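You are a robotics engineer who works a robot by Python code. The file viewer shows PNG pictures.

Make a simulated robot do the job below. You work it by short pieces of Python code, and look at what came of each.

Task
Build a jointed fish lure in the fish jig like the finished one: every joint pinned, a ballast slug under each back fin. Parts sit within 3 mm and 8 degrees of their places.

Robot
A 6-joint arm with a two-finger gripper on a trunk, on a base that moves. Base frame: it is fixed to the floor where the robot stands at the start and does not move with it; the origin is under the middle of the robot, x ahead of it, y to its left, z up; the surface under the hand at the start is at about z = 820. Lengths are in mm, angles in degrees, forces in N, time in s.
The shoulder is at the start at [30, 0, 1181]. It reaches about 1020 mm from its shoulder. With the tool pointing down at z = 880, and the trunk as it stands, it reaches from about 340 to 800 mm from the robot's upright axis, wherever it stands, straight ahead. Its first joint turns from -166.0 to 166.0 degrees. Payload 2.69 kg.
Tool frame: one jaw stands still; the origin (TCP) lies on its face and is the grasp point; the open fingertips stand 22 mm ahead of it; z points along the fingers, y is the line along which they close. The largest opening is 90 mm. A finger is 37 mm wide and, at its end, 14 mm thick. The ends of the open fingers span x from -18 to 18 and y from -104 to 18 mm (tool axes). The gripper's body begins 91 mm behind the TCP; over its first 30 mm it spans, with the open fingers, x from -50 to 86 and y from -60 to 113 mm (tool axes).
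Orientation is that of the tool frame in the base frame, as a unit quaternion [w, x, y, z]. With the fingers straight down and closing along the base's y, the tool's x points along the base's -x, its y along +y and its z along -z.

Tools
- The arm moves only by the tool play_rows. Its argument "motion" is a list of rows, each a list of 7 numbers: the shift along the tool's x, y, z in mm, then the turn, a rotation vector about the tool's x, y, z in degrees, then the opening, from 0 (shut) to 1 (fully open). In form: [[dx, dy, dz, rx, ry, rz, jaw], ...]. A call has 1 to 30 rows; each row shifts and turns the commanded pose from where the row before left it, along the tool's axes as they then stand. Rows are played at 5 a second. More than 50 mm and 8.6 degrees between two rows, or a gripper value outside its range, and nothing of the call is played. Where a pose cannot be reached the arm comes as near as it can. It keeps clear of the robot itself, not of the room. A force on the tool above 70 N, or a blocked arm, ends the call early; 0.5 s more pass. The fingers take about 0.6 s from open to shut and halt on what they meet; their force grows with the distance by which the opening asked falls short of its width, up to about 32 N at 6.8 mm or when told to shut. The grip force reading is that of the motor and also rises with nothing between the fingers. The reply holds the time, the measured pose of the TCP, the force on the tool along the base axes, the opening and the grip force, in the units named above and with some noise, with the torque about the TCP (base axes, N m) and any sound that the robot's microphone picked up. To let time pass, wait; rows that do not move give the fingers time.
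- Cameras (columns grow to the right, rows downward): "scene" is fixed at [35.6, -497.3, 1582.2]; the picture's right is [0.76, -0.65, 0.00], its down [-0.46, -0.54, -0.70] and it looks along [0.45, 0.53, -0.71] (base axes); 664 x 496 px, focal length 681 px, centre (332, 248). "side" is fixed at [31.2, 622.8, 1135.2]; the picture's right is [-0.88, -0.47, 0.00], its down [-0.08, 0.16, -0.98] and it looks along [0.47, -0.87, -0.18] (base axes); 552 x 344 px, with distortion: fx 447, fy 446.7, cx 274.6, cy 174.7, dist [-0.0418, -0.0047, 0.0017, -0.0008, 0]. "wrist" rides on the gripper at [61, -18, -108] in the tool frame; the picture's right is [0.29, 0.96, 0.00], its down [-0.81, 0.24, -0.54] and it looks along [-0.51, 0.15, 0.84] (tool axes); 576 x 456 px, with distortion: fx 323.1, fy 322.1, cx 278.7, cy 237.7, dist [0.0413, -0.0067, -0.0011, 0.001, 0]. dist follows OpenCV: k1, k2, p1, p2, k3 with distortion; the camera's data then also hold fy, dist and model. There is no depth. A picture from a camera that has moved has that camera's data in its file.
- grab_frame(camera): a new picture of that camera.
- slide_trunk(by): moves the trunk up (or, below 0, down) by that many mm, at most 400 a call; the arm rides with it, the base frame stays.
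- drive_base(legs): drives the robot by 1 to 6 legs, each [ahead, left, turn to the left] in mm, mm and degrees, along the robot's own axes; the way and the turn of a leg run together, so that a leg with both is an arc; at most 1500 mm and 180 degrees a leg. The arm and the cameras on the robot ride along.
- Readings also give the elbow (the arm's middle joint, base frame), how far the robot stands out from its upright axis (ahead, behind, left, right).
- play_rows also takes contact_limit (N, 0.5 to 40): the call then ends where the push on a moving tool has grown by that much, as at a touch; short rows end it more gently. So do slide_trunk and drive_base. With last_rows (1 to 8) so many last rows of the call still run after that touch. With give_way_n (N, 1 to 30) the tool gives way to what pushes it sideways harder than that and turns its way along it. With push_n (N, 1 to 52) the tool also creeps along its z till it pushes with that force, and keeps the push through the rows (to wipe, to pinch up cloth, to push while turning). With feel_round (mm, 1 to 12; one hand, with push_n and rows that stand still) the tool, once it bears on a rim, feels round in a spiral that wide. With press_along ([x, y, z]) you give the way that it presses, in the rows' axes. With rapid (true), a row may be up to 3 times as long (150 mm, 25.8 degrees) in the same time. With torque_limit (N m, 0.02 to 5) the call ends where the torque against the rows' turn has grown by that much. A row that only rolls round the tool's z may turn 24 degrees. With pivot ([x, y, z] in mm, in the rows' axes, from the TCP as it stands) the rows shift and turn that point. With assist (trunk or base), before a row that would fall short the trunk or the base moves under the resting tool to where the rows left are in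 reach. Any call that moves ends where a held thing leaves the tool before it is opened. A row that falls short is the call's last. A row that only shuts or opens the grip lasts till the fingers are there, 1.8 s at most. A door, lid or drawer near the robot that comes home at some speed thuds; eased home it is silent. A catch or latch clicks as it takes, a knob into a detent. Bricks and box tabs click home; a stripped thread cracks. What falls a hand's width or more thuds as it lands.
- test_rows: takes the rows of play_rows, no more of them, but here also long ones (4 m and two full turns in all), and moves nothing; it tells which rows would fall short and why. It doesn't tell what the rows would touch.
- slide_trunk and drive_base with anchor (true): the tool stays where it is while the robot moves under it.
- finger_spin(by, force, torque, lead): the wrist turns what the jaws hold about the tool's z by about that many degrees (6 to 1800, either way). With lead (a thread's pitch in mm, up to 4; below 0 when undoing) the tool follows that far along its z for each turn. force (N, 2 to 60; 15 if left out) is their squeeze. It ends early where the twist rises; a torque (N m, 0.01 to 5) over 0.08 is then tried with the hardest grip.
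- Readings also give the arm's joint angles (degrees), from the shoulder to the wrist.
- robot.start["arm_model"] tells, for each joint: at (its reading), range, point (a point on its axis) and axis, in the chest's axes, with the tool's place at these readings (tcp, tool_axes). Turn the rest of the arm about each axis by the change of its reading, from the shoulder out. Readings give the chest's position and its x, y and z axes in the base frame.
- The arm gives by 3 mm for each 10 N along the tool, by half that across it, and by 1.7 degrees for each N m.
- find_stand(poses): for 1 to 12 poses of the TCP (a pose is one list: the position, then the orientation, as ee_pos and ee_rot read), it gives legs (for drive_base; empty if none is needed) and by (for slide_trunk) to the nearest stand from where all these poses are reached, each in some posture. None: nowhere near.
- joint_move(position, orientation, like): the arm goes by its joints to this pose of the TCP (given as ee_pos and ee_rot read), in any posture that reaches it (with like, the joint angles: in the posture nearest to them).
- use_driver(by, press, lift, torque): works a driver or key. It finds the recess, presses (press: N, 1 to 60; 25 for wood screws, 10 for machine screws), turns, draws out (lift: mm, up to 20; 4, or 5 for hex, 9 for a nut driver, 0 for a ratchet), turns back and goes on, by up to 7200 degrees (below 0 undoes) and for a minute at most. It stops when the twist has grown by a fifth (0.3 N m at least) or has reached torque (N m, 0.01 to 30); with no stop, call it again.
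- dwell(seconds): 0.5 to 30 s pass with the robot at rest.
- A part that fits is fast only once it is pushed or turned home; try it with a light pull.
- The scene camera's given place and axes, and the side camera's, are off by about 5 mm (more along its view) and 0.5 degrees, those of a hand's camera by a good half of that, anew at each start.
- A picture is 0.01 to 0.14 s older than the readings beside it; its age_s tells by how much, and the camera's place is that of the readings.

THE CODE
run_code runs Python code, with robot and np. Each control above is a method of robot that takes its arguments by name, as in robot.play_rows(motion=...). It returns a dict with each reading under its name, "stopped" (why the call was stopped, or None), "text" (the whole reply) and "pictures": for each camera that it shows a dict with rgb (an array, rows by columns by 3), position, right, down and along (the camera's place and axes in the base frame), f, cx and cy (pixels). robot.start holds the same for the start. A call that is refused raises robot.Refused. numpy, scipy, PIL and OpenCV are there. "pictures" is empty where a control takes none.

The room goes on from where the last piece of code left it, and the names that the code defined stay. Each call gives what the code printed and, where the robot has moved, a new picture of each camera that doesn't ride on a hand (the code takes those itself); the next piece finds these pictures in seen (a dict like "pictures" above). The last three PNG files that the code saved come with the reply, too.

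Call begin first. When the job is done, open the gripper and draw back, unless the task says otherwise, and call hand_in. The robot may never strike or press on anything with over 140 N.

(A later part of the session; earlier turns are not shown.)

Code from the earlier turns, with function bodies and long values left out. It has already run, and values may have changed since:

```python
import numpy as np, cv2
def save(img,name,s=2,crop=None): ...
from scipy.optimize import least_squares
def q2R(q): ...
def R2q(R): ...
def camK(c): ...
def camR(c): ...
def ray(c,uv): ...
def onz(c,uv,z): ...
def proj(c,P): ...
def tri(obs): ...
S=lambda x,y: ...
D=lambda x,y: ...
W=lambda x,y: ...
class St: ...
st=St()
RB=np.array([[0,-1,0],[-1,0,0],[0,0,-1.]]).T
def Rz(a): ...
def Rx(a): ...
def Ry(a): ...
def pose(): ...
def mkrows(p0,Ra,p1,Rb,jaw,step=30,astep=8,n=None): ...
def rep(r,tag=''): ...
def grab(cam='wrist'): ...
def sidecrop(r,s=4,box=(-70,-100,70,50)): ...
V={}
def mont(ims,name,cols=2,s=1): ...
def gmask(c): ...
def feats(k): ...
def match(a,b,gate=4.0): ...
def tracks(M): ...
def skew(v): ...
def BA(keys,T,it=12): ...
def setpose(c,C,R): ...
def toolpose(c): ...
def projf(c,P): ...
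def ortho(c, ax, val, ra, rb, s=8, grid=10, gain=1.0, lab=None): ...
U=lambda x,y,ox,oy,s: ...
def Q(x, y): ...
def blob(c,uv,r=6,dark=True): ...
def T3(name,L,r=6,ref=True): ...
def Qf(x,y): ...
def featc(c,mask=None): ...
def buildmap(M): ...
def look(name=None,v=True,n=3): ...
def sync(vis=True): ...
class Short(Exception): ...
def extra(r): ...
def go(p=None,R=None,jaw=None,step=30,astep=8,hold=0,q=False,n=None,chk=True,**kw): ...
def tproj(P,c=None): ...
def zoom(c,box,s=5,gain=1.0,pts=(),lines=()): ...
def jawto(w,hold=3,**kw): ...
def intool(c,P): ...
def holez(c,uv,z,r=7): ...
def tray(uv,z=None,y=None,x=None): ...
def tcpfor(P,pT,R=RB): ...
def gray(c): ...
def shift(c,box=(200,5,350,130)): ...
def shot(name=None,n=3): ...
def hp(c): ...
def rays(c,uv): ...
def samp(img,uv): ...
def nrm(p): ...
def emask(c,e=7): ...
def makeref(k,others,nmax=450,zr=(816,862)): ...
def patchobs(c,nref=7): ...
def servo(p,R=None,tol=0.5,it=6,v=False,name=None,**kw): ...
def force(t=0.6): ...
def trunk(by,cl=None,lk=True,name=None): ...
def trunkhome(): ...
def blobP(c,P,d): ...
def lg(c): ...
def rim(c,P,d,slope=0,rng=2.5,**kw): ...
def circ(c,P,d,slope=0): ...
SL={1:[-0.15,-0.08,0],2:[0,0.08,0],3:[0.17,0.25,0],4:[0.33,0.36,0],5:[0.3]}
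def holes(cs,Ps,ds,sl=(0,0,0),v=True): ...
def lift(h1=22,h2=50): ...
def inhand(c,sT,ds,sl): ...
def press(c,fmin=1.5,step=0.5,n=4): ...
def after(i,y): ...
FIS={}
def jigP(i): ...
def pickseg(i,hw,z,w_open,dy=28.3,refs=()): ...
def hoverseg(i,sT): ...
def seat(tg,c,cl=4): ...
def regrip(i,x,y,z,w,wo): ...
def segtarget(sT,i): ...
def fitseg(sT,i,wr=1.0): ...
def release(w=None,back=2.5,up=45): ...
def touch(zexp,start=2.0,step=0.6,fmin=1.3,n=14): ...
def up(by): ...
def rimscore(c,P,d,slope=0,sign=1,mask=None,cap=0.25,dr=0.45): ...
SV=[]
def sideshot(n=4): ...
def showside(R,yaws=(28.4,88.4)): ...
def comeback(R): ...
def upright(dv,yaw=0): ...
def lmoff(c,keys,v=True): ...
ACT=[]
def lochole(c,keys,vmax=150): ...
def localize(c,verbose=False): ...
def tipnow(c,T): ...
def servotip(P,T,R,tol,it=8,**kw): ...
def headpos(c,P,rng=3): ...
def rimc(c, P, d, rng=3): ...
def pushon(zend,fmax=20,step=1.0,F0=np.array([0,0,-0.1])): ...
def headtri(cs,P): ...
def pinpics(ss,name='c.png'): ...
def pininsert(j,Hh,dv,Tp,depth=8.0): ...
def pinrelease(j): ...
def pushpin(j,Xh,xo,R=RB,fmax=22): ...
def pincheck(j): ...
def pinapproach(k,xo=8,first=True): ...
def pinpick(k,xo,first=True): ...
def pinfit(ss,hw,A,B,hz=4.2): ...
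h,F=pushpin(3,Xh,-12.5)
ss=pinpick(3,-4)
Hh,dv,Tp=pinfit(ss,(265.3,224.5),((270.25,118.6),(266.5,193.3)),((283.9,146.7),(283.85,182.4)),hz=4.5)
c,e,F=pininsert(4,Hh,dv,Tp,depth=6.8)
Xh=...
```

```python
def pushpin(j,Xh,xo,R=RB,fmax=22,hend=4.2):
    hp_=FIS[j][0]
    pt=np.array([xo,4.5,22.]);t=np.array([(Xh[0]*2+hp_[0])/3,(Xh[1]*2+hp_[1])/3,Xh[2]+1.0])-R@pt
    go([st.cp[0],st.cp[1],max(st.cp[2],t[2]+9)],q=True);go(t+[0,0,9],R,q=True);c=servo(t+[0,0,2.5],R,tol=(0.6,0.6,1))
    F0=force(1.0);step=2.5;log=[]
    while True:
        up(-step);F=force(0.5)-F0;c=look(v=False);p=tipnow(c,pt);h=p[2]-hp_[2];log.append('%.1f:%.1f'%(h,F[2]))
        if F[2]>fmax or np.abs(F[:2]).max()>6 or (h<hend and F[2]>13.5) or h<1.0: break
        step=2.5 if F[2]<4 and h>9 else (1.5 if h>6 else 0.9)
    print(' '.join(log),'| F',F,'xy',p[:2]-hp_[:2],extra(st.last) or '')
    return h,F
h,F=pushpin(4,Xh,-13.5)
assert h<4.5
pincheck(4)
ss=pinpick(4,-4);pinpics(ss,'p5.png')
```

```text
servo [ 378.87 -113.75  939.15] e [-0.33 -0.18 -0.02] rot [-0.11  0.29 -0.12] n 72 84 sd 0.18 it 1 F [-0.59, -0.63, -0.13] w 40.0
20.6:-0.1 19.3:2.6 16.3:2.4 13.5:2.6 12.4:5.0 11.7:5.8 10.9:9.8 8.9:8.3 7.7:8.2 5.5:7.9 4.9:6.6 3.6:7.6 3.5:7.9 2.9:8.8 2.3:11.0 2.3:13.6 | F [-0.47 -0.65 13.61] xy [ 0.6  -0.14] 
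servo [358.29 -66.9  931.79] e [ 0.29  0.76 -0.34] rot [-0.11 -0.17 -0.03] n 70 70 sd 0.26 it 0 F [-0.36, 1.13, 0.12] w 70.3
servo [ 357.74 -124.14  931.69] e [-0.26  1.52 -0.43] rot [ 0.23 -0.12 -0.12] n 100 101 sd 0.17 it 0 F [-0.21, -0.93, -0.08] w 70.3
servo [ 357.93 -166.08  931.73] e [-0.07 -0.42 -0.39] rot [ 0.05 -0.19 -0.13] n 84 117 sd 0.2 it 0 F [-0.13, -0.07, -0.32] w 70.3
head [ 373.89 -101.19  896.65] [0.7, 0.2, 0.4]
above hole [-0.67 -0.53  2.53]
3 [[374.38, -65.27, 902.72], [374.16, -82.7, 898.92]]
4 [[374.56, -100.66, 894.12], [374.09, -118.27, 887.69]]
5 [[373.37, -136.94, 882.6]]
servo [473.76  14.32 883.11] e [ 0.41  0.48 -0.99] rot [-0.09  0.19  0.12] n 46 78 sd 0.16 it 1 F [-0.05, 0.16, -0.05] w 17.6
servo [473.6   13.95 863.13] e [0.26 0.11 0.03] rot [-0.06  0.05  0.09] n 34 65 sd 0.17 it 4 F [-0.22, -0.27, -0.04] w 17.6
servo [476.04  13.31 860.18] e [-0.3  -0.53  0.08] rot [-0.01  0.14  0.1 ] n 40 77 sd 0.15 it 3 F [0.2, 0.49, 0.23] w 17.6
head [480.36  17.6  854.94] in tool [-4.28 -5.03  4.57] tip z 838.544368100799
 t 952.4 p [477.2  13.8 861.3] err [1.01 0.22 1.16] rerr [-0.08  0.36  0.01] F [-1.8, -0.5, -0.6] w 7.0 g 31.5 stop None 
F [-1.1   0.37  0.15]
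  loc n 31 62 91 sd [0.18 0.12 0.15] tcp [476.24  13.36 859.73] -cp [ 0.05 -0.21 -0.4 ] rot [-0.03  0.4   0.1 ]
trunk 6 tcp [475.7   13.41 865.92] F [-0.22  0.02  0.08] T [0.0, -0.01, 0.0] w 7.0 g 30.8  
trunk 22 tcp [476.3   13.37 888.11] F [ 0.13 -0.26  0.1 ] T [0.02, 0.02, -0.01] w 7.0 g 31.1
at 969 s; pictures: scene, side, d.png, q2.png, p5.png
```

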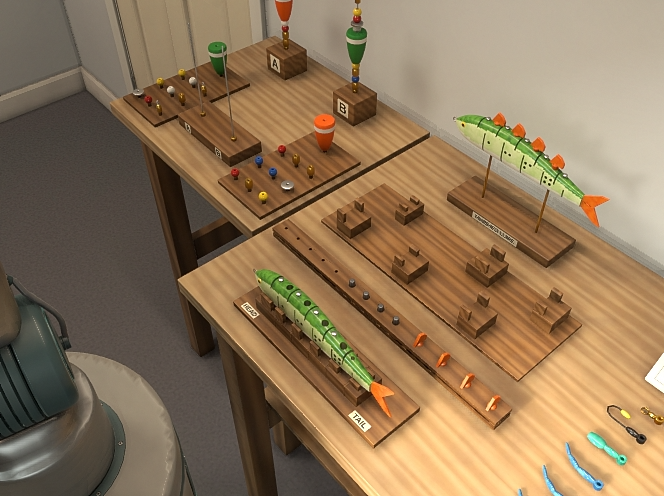

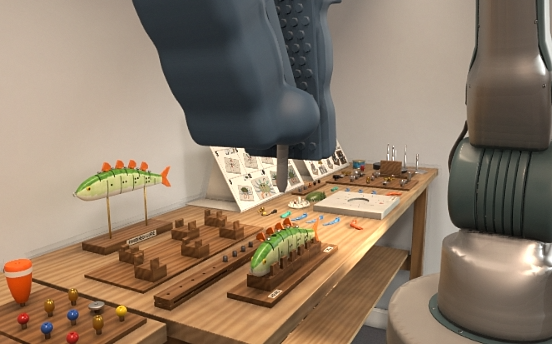

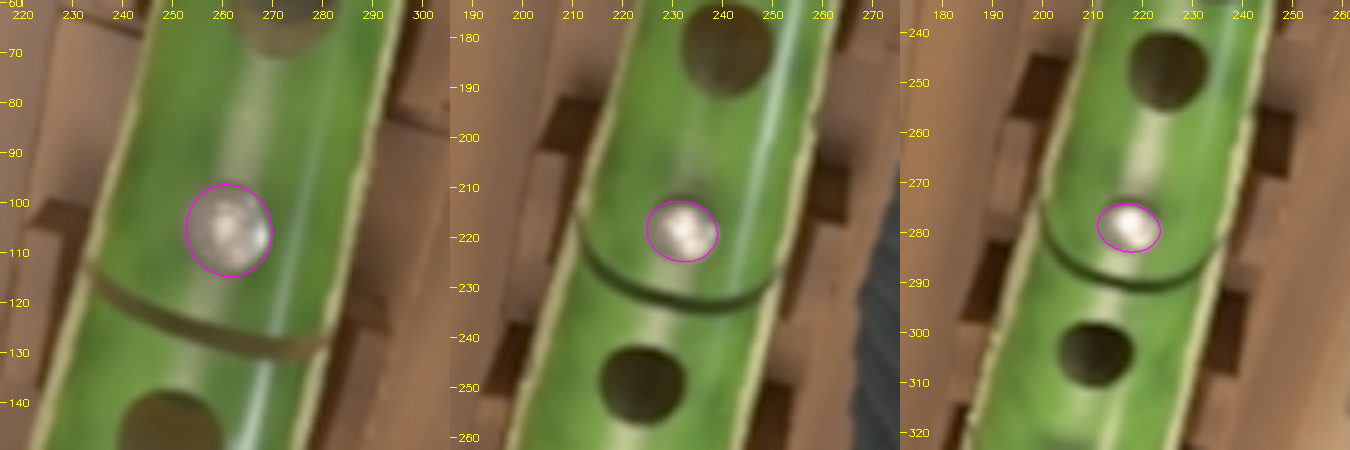

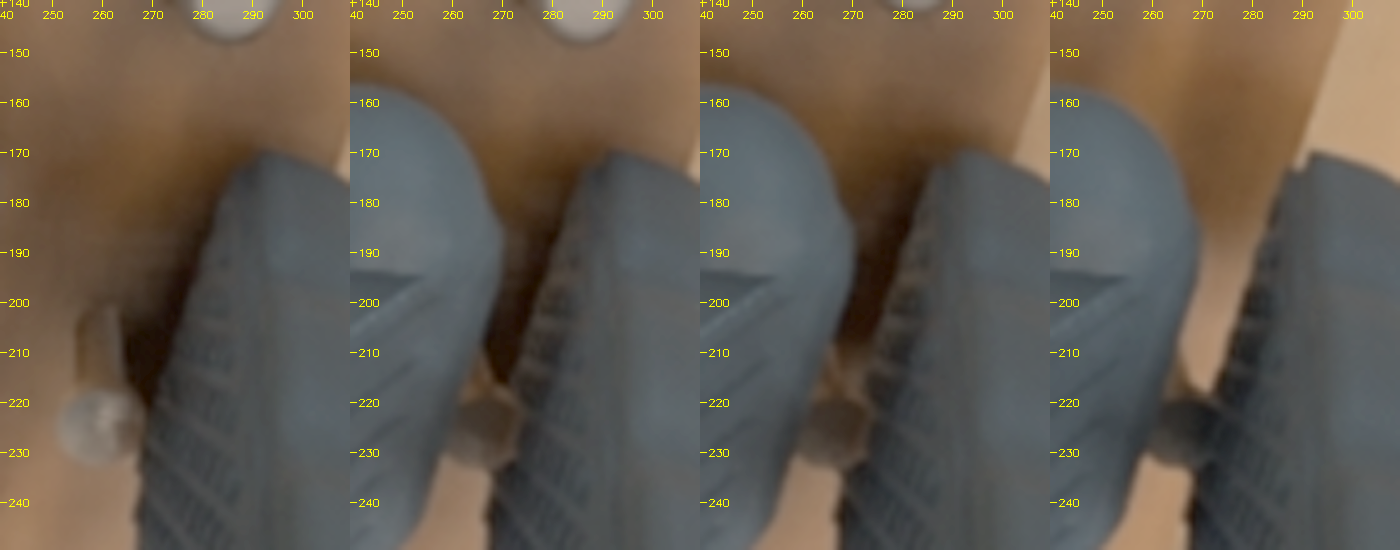

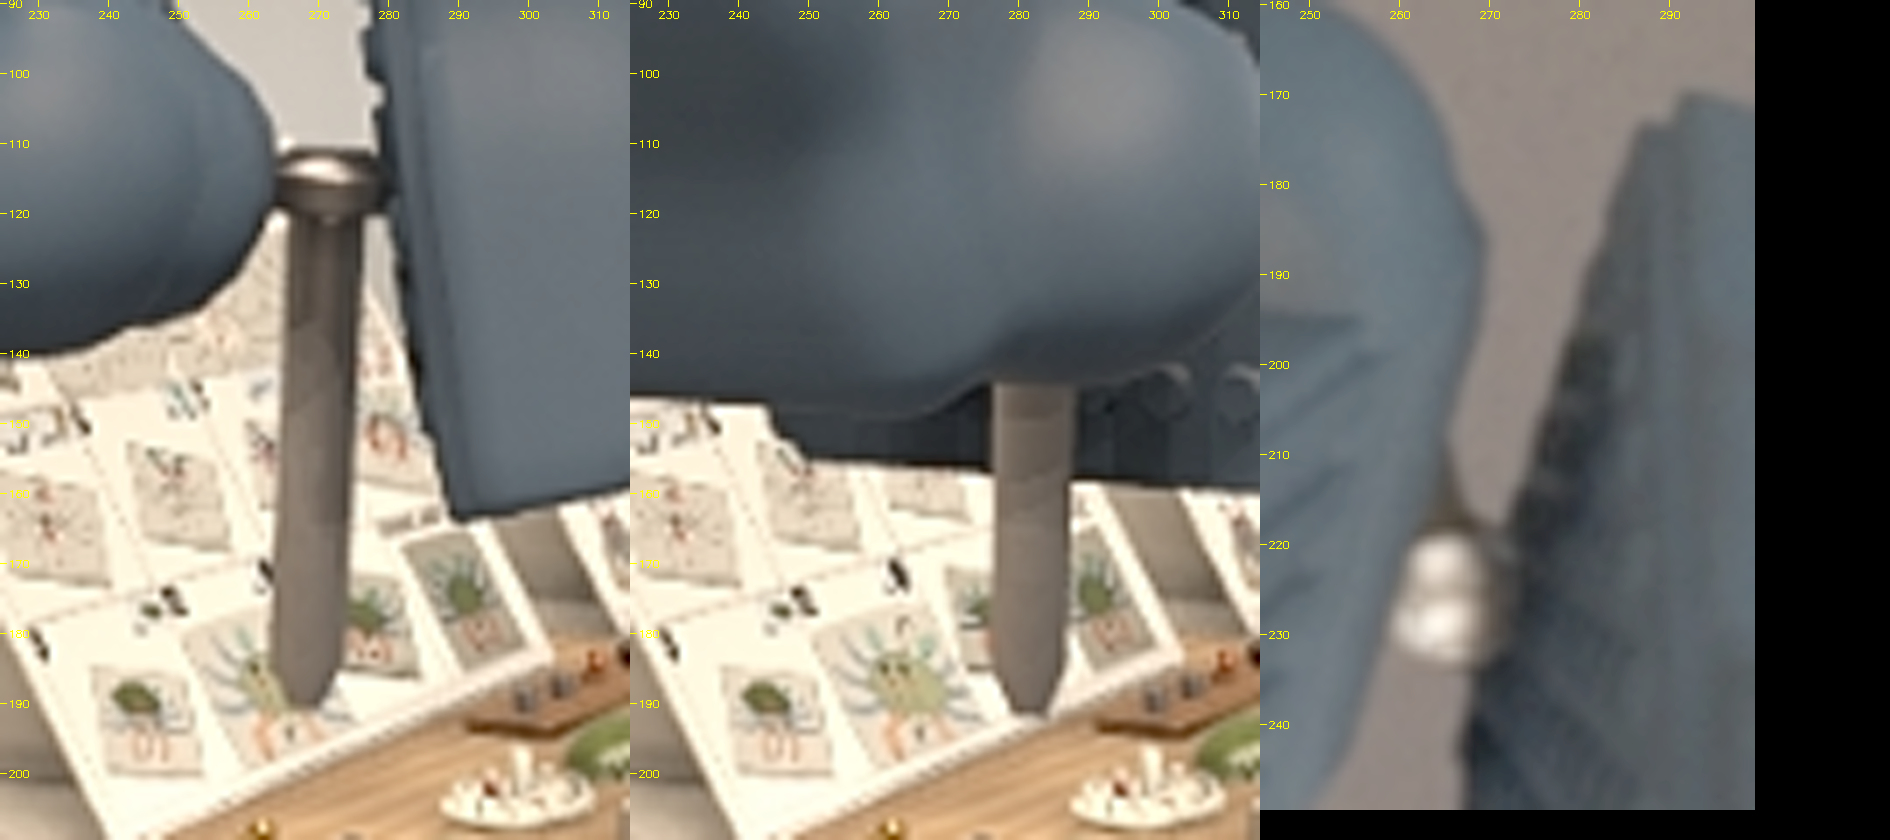

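```python
Hh,dv,Tp=pinfit(ss,(265.3,225.2),((271.2,116),(268.25,190.7)),((282.3,146.7),(281.5,182.4)),hz=4.5)
Ri=upright(dv);comeback(Ri);sync();ACT.remove(('p',5))
tg=FIS[5][0]-Ri@Tp;go([tg[0],tg[1],990],Ri,q=True)
E=[]
for d in ([0,14,26],[0,20,20]):
    c=servo(tg+d,Ri,tol=1.5);E.append(lmoff(c,[('p',5)]))
FIS[5][0]+=np.mean(E,0);print(FIS[5]);ACT.append(('p',5))
def pininsert2(j,Hh,dv,Tp,Ri,depth=8.0,bias=(0,0,0)):
    hp_=FIS[j][0]+bias;tg=hp_-Ri@Tp
    c=servo(tg+[0,0,18],Ri,tol=0.8)
    c=servotip(hp_+[0,0,3],Tp,Ri,(0.35,0.35,1));c0=c
    for by in (-3.5,-2,-2,-1.5,-1.5,-1.5):
        c,F,r=trunk(by);e=tipnow(c,Tp)-hp_;print('     tip',e,c.get('nl'))
        if np.linalg.norm(F)>1.3 or e[2]<-depth: break
    return c,e,F
c,e,F=pininsert2(5,Hh,dv,Tp,Ri,depth=6.8,bias=np.array([0.15,0,0]))
if e[2]<-4.5: Xh=pinrelease(5)
```

```text
head [-3.78 -2.27  4.5 ] tilt [10.48  0.28 26.59] tip [-3.65 -7.11 30.65] tip px [[257.61 194.58]]
servo [ 372.31 -127.62  939.54] e [ 0.35 -0.88 -0.48] rot [ 0.01 -0.17  0.06] n 31 56 sd 0.32 it 1 F [0.09, -0.1, -0.01] w 6.7
    lm ('p', 5) [259. 149.] [-0.25  0.03] 4.43 0.24
servo [ 372.18 -120.28  933.68] e [ 0.22  0.46 -0.33] rot [-0.05 -0.13  0.07] n 28 48 sd 0.33 it 0 F [0.33, 0.27, -0.24] w 6.7
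    lm ('p', 5) [264. 139.] [-0.17 -0.11] 4.47 0.23
[[ 373.17 -136.98  882.6 ]]
servo [ 371.55 -141.08  931.48] e [-0.35 -0.31 -0.53] rot [ 0.01 -0.08  0.05] n 34 39 sd 0.32 it 1 F [-0.09, -0.15, 0.24] w 6.7
servo [ 371.13 -140.99  918.01] e [-0.77 -0.21  1.  ] rot [-0.04 -0.22  0.05] n 29 34 sd 0.32 it 7 F [0.11, -0.13, -0.4] w 6.7
   tip err [-0.66 -0.23  1.  ] landmarks 0 0
trunk -3.5 tcp [ 371.15 -141.    914.13] F [-0.09  0.05 -0.18] T [0.01, 0.0, -0.01] w 6.7 g 31.7  
     tip [-0.66 -0.19  0.12] 0
trunk -2 tcp [ 371.79 -140.73  912.58] F [-0.03 -0.09  0.25] T [0.03, 0.01, 0.01] w 6.7 g 31.5  
     tip [-0.04  0.03 -1.43] 0
trunk -2 tcp [ 372.07 -140.66  911.04] F [ 0.2  -0.18 -0.17] T [0.01, 0.0, 0.05] w 6.7 g 31.4  
     tip [ 0.22  0.1  -2.97] 0
trunk -1.5 tcp [ 371.49 -141.48  909.15] F [ 0.08 -0.28 -0.45] T [0.01, -0.01, 0.04] w 6.7 g 31.4  
     tip [-0.3  -0.68 -4.85] 0
trunk -1.5 tcp [ 372.01 -141.32  908.34] F [-0.05 -0.19  1.07] T [-0.01, -0.01, 0.01] w 6.7 g 31.4  
     tip [ 0.15 -0.56 -5.67] 0
trunk -1.5 tcp [ 371.48 -141.1   906.15] F [ 0.16 -0.66  0.72] T [-0.02, 0.0, -0.02] w 6.7 g 30.7  
     tip [-0.33 -0.33 -7.86] 0
servo [ 358.44 -161.96  929.77] e [ 0.44  0.02 -0.84] rot [-0.04 -0.2  -0.1 ] n 69 91 sd 0.21 it 0 F [0.01, -0.49, 0.27] w 40.1
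servo [ 358.82 -106.22  929.48] e [ 0.82  0.76 -1.12] rot [-0.25 -0.23 -0.14] n 70 60 sd 0.15 it 0 F [0.35, 0.82, -0.45] w 40.1
head [ 374.16 -136.71  901.68] [0.2, 0.5, 0.5]
at 1002 s; pictures: scene, side, b.png
```

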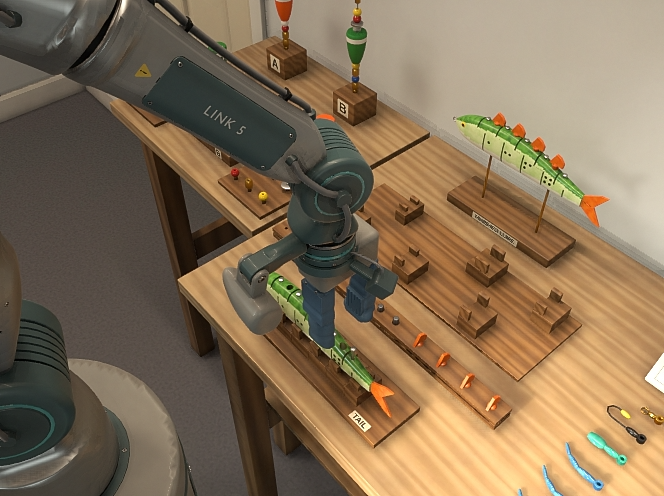

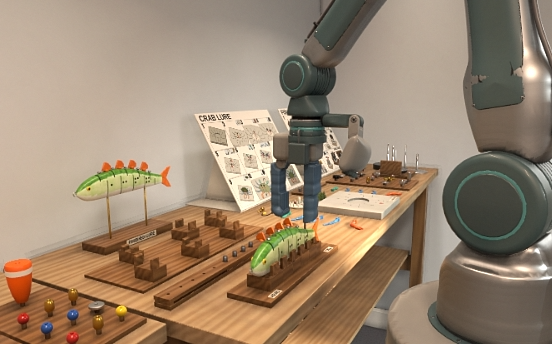

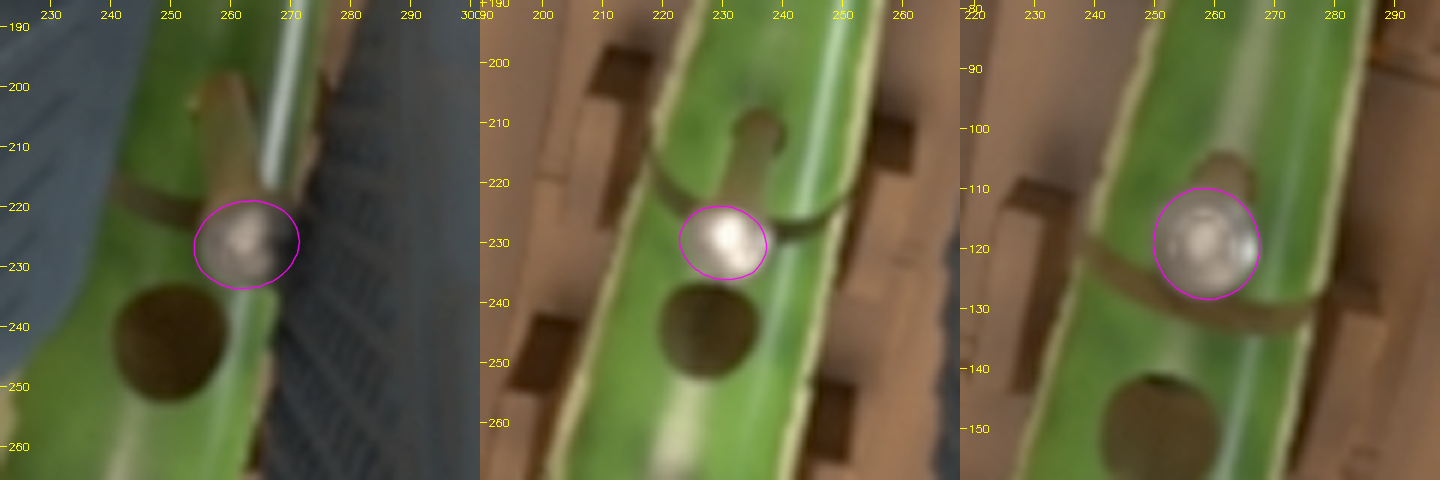

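```python
h,F=pushpin(5,Xh,-13.5,fmax=17)
if h<4.5: pincheck(5)
```

```text
servo [ 378.07 -150.41  927.64] e [-0.26 -0.11  0.46] rot [-0.13 -0.25 -0.13] n 66 105 sd 0.19 it 0 F [0.04, 0.0, 0.15] w 40.1
20.6:-0.3 18.8:2.9 16.2:2.9 13.4:0.8 11.9:4.9 11.5:7.3 10.8:9.9 8.4:8.2 7.1:7.8 5.4:6.1 5.1:7.5 3.6:7.5 3.6:7.9 2.5:8.4 2.3:10.4 2.3:13.0 2.1:16.0 | F [-0.69 -0.34 15.99] xy [1.34 0.11] 
servo [ 359.21 -103.73  920.27] e [ 1.21  0.24 -0.34] rot [-0.29 -0.18 -0.12] n 78 86 sd 0.13 it 0 F [0.29, 0.76, -0.41] w 70.0
servo [ 357.16 -162.28  920.01] e [-0.84 -0.3  -0.59] rot [ 0.25 -0.09 -0.13] n 80 106 sd 0.2 it 0 F [-0.49, -0.9, 0.18] w 70.0
servo [ 356.67 -202.6   920.7 ] e [-1.33 -0.63  0.09] rot [ 0.12 -0.04 -0.11] n 38 53 sd 0.27 it 0 F [-0.15, -0.52, -0.13] w 70.0
head [ 374.08 -136.65  884.58] [0.7, 0.3, 0.2]
above hole [0.92 0.33 1.98]
4 [[374.56, -100.66, 894.12], [373.86, -118.07, 887.69]]
5 [[373.17, -136.98, 882.6]]
at 1030 s; pictures: scene, side, d.png
```

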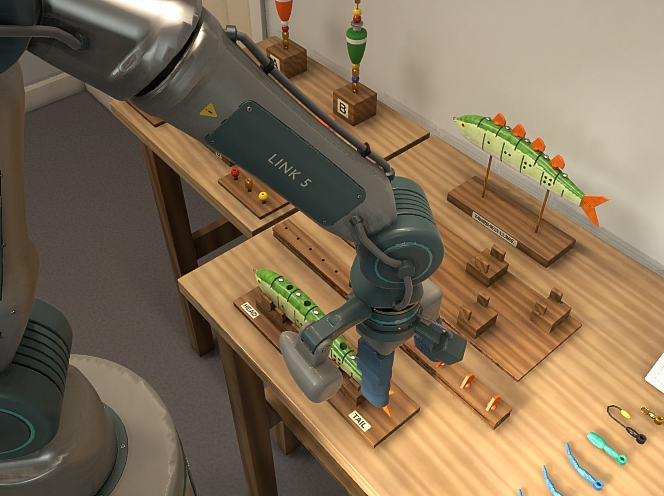

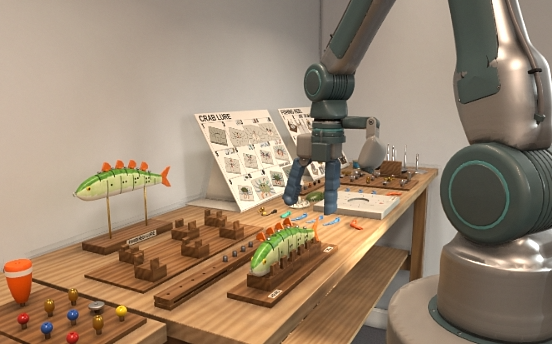

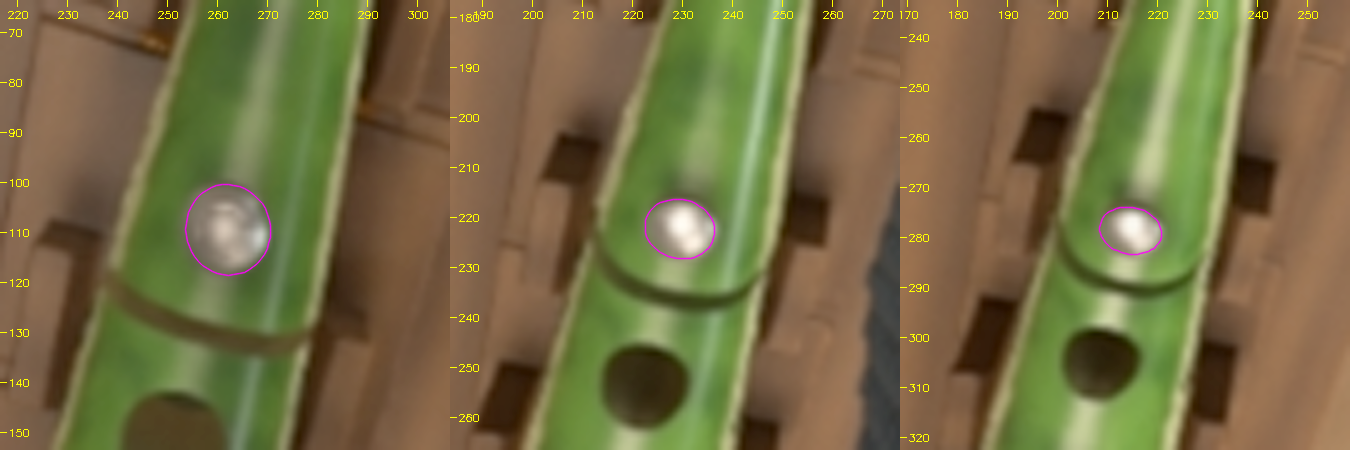

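```python
mont([c['rgb'] for c in SV],'sv_all.png',3)
mont([V[k]['rgb'] for k in ['f0','f1','f2','f3','g1','g3','h1','h3','h5']],'model_all.png',3)
c=look();save(c['rgb'],'now1.png')
for c in SV: print(c['tcp'])
```

```text
loc n 37 53 73 sd [0.2  0.13 0.27] tcp [ 356.64 -202.6   920.7 ] -cp [-0.69 -0.31  0.05] rot [ 0.12 -0.04 -0.12]
[461.08 -49.72 900.21]
[459.73   9.58 899.62]
[463.56  68.46 900.63]
[462.68 124.49 901.36]
[461.26 170.05 899.93]
[433.91 140.62 900.39]
[491.25 139.86 899.77]
[490.15  37.96 900.4 ]
[436.44  39.71 899.03]
at 1030 s; pictures: sv_all.png, model_all.png, now1.png
```

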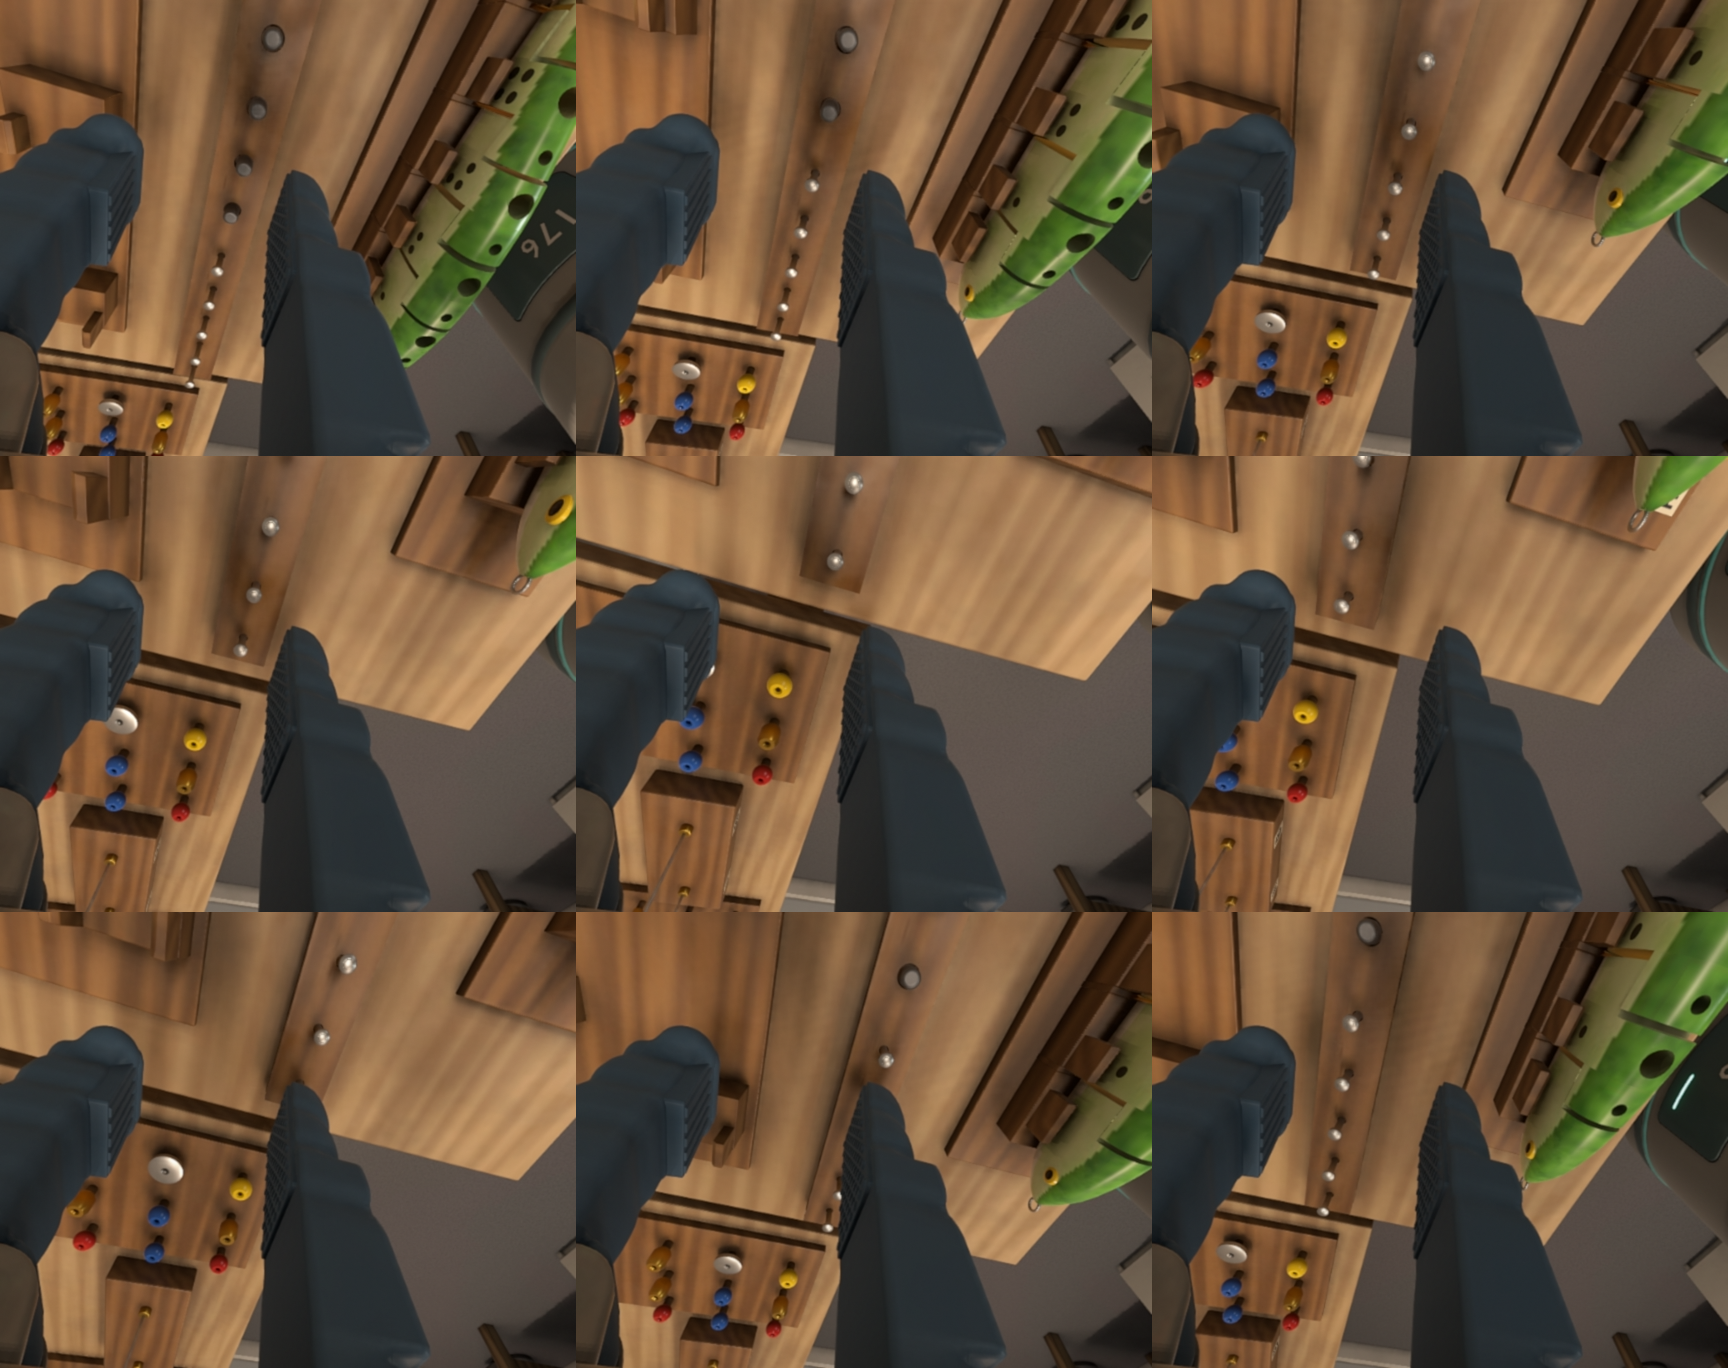

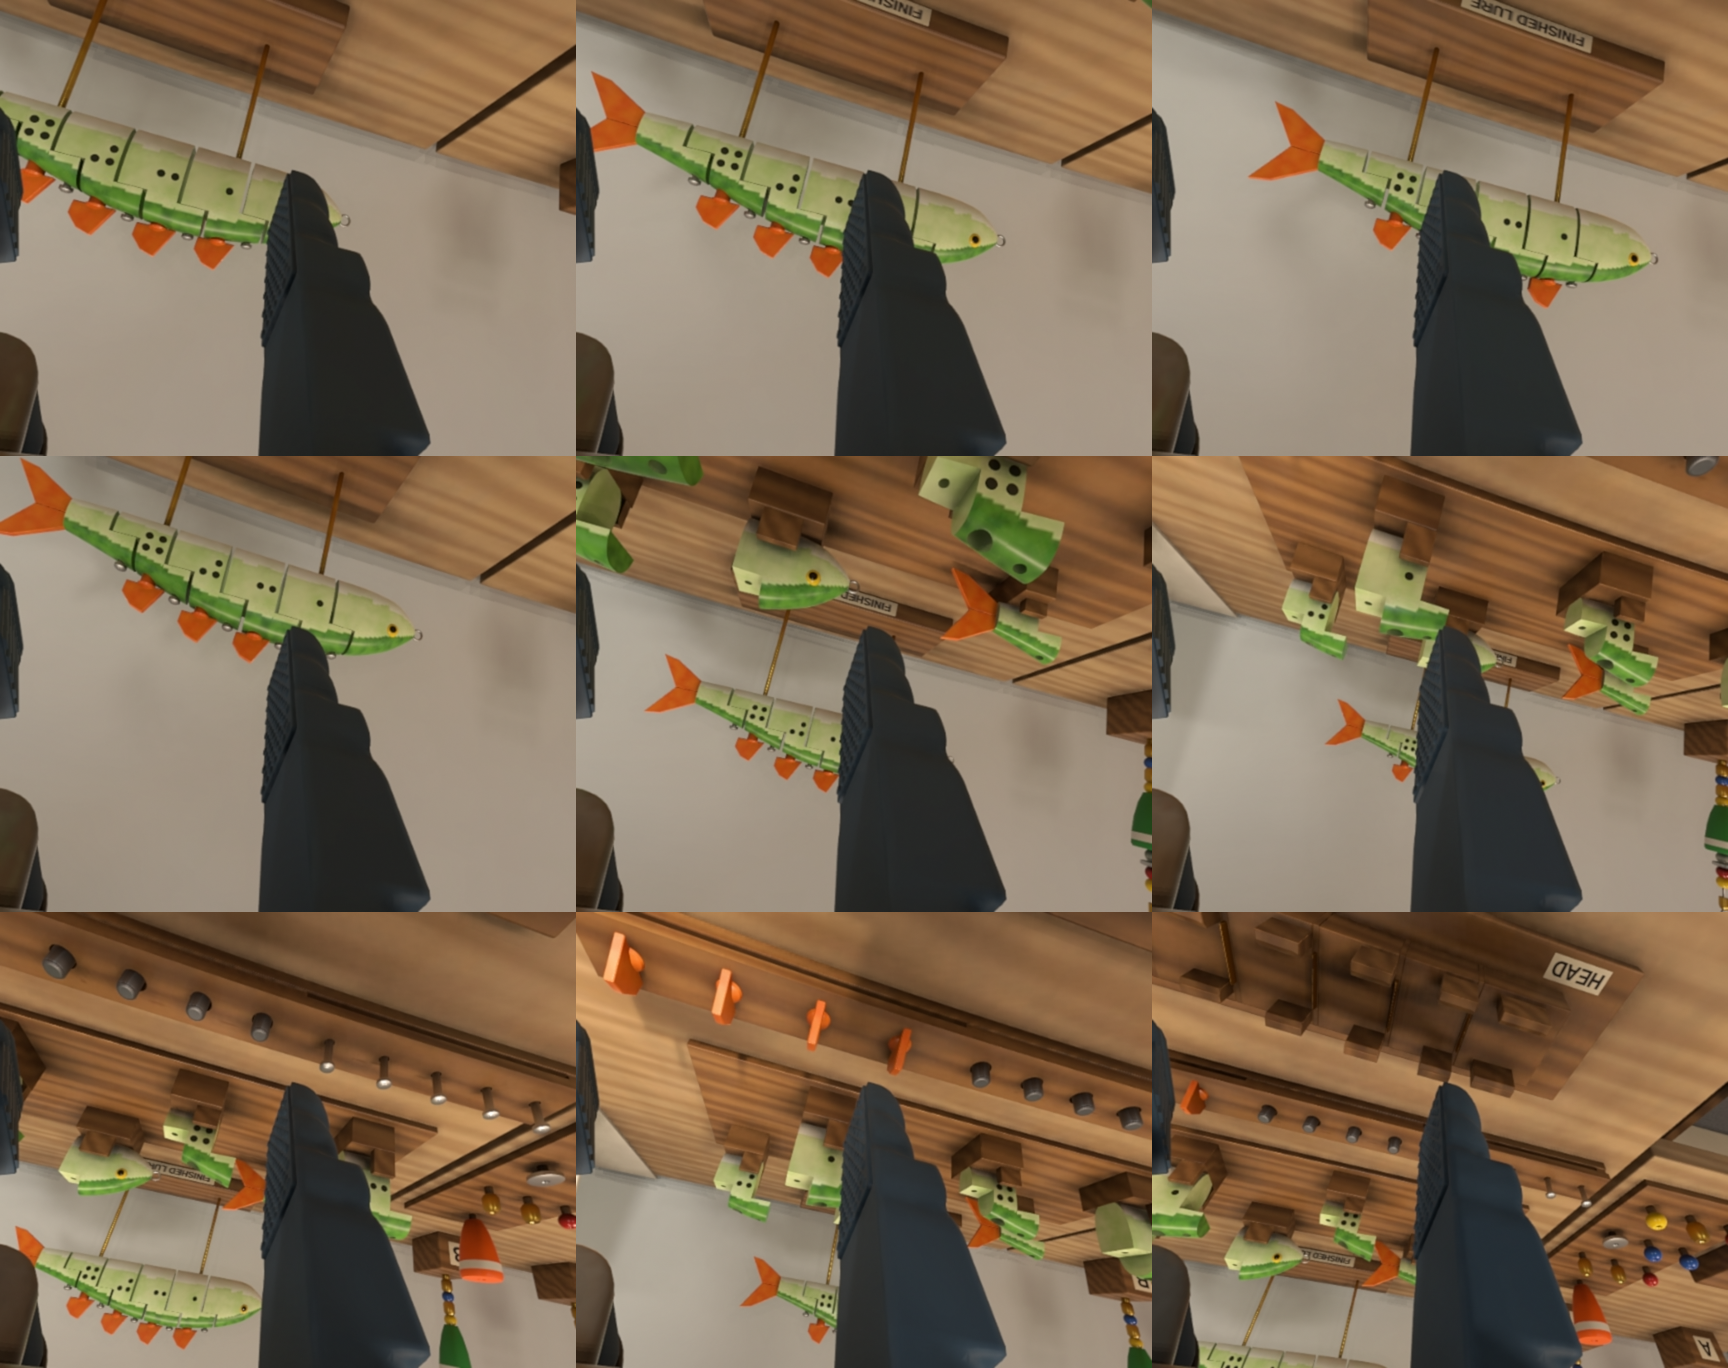

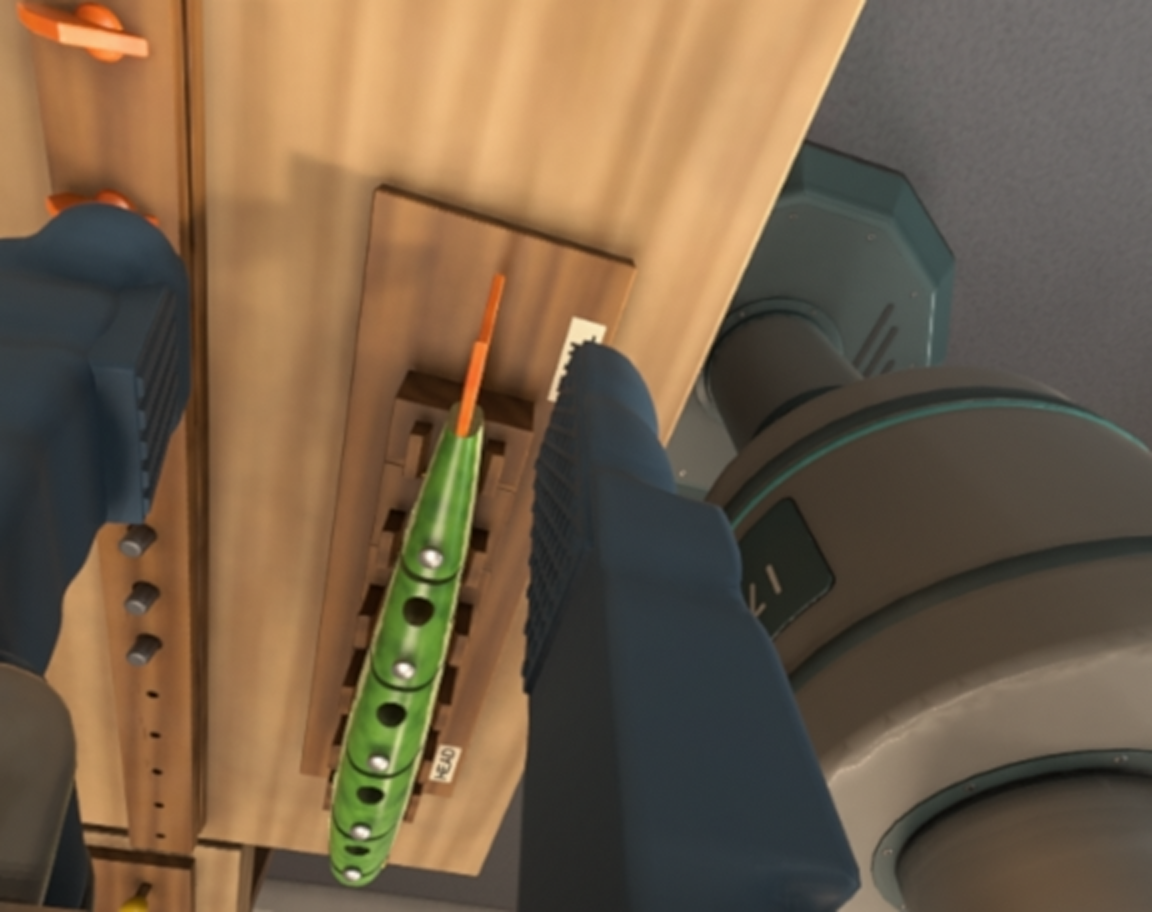

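```python
go([357,-202,955],q=True)
HV=[]
for p in [(358,-165,935),(358,-120,940),(358,-80,945),(358,-40,948),(358,0,948),(358,35,948),(335,-10,948),(335,-70,945),(335,-120,940)]:
    HV.append(servo(p,RB,tol=3))
Ps=[FIS[i][1] for i in range(1,5)]
def vis(c,P):
    uv=proj(c,P)[0]
    return 14<uv[1]<440 and 110<uv[0]<560 and not (uv[1]>160 and uv[0]>255)
HO=[]
for i in range(1,5):
    cs=[c for c in HV if vis(c,FIS[i][1])]
    X=FIS[i][1].copy()
    for it in range(2): X=holes(cs,[X],[9.3],[SL[i][1]],v=it==1)[0]
    HO.append(X)
mont([c['rgb'] for c in HV],'hv_all.png',3)
```

```text
servo [ 357.17 -164.58  936.37] e [-0.83  0.42  1.37] rot [-0.02 -0.05 -0.12] n 87 114 sd 0.2 it 0 F [-0.05, 0.08, -0.28] w 70.0
servo [ 356.19 -119.59  939.73] e [-1.81  0.41 -0.27] rot [ 0.06 -0.02 -0.11] n 101 108 sd 0.16 it 0 F [0.34, 0.5, 0.24] w 70.0
servo [359.5  -81.49 945.54] e [ 1.5  -1.49  0.54] rot [-0.01 -0.03 -0.09] n 81 63 sd 0.23 it 0 F [0.01, 0.81, 0.03] w 70.0
servo [358.36 -39.37 946.62] e [ 0.36  0.63 -1.38] rot [ 0.05 -0.08 -0.07] n 70 64 sd 0.27 it 0 F [-0.16, 0.16, 0.11] w 70.0
servo [357.58   0.26 948.81] e [-0.42  0.26  0.81] rot [ 0.05 -0.07 -0.11] n 79 64 sd 0.25 it 0 F [-0.02, 0.73, 0.19] w 70.0
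servo [358.79  36.1  949.34] e [0.79 1.1  1.34] rot [-0.13 -0.09 -0.07] n 71 47 sd 0.29 it 0 F [0.02, 0.83, -0.06] w 70.0
servo [335.15  -9.86 949.26] e [0.15 0.14 1.26] rot [ 0.25 -0.09 -0.1 ] n 74 62 sd 0.27 it 0 F [-0.42, -0.64, -0.12] w 70.0
servo [335.22 -70.87 943.73] e [ 0.22 -0.87 -1.27] rot [ 0.22 -0.12 -0.07] n 68 66 sd 0.29 it 0 F [-0.06, -1.08, 0.2] w 70.0
servo [ 333.75 -120.44  938.55] e [-1.25 -0.44 -1.45] rot [ 0.36 -0.01 -0.12] n 85 86 sd 0.18 it 0 F [-0.64, -0.89, 0.17] w 70.0
   hole [374.17 -10.94 904.9 ] [0.4, 0.3, 0.5, 0.2, 0.6, 0.6, 0.7, 0.2, 0.3] [[373.92, -11.03, 8.8, 0.23], [373.96, -11.03, 8.8, 0.24], [374.06, -10.57, 8.8, 0.24], [374.23, -10.84, 8.8, 0.24], [374.42, -11.1, 9.16, 0.23], [374.38, -10.82, 9.43, 0.15], [374.44, -11.15, 9.09, 0.25], [374.08, -10.85, 8.8, 0.25], [374.02, -11.16, 8.8, 0.23]]
   hole [374.36 -47.25 905.19] [0.4, 0.3, 0.4, 0.5, 0.6, 0.9, 0.4, 0.3] [[374.14, -47.39, 8.8, 0.24], [374.2, -47.38, 8.8, 0.25], [374.34, -46.96, 8.95, 0.25], [374.49, -47.04, 9.26, 0.23], [374.59, -47.3, 9.55, 0.15], [374.59, -47.5, 9.37, 0.21], [374.25, -47.1, 9.16, 0.24], [374.27, -47.48, 8.8, 0.25]]
   hole [374.03 -82.66 898.78] [0.3, 0.3, 0.4, 0.3, 0.3, 0.3] [[373.85, -82.53, 8.87, 0.24], [373.92, -82.81, 8.99, 0.24], [374.07, -82.42, 9.25, 0.24], [374.15, -82.69, 9.52, 0.2], [374.17, -82.66, 9.34, 0.24], [374.0, -82.85, 9.09, 0.24]]
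   hole [ 373.87 -118.23  887.63] [0.4, 0.5, 0.3, 1.2, 0.4] [[373.65, -118.15, 9.07, 0.24], [373.67, -118.41, 9.33, 0.23], [373.86, -118.08, 9.42, 0.21], [374.38, -118.11, 9.01, 0.13], [373.78, -118.43, 9.34, 0.23]]
at 1039 s; pictures: scene, side, hv_all.png
```

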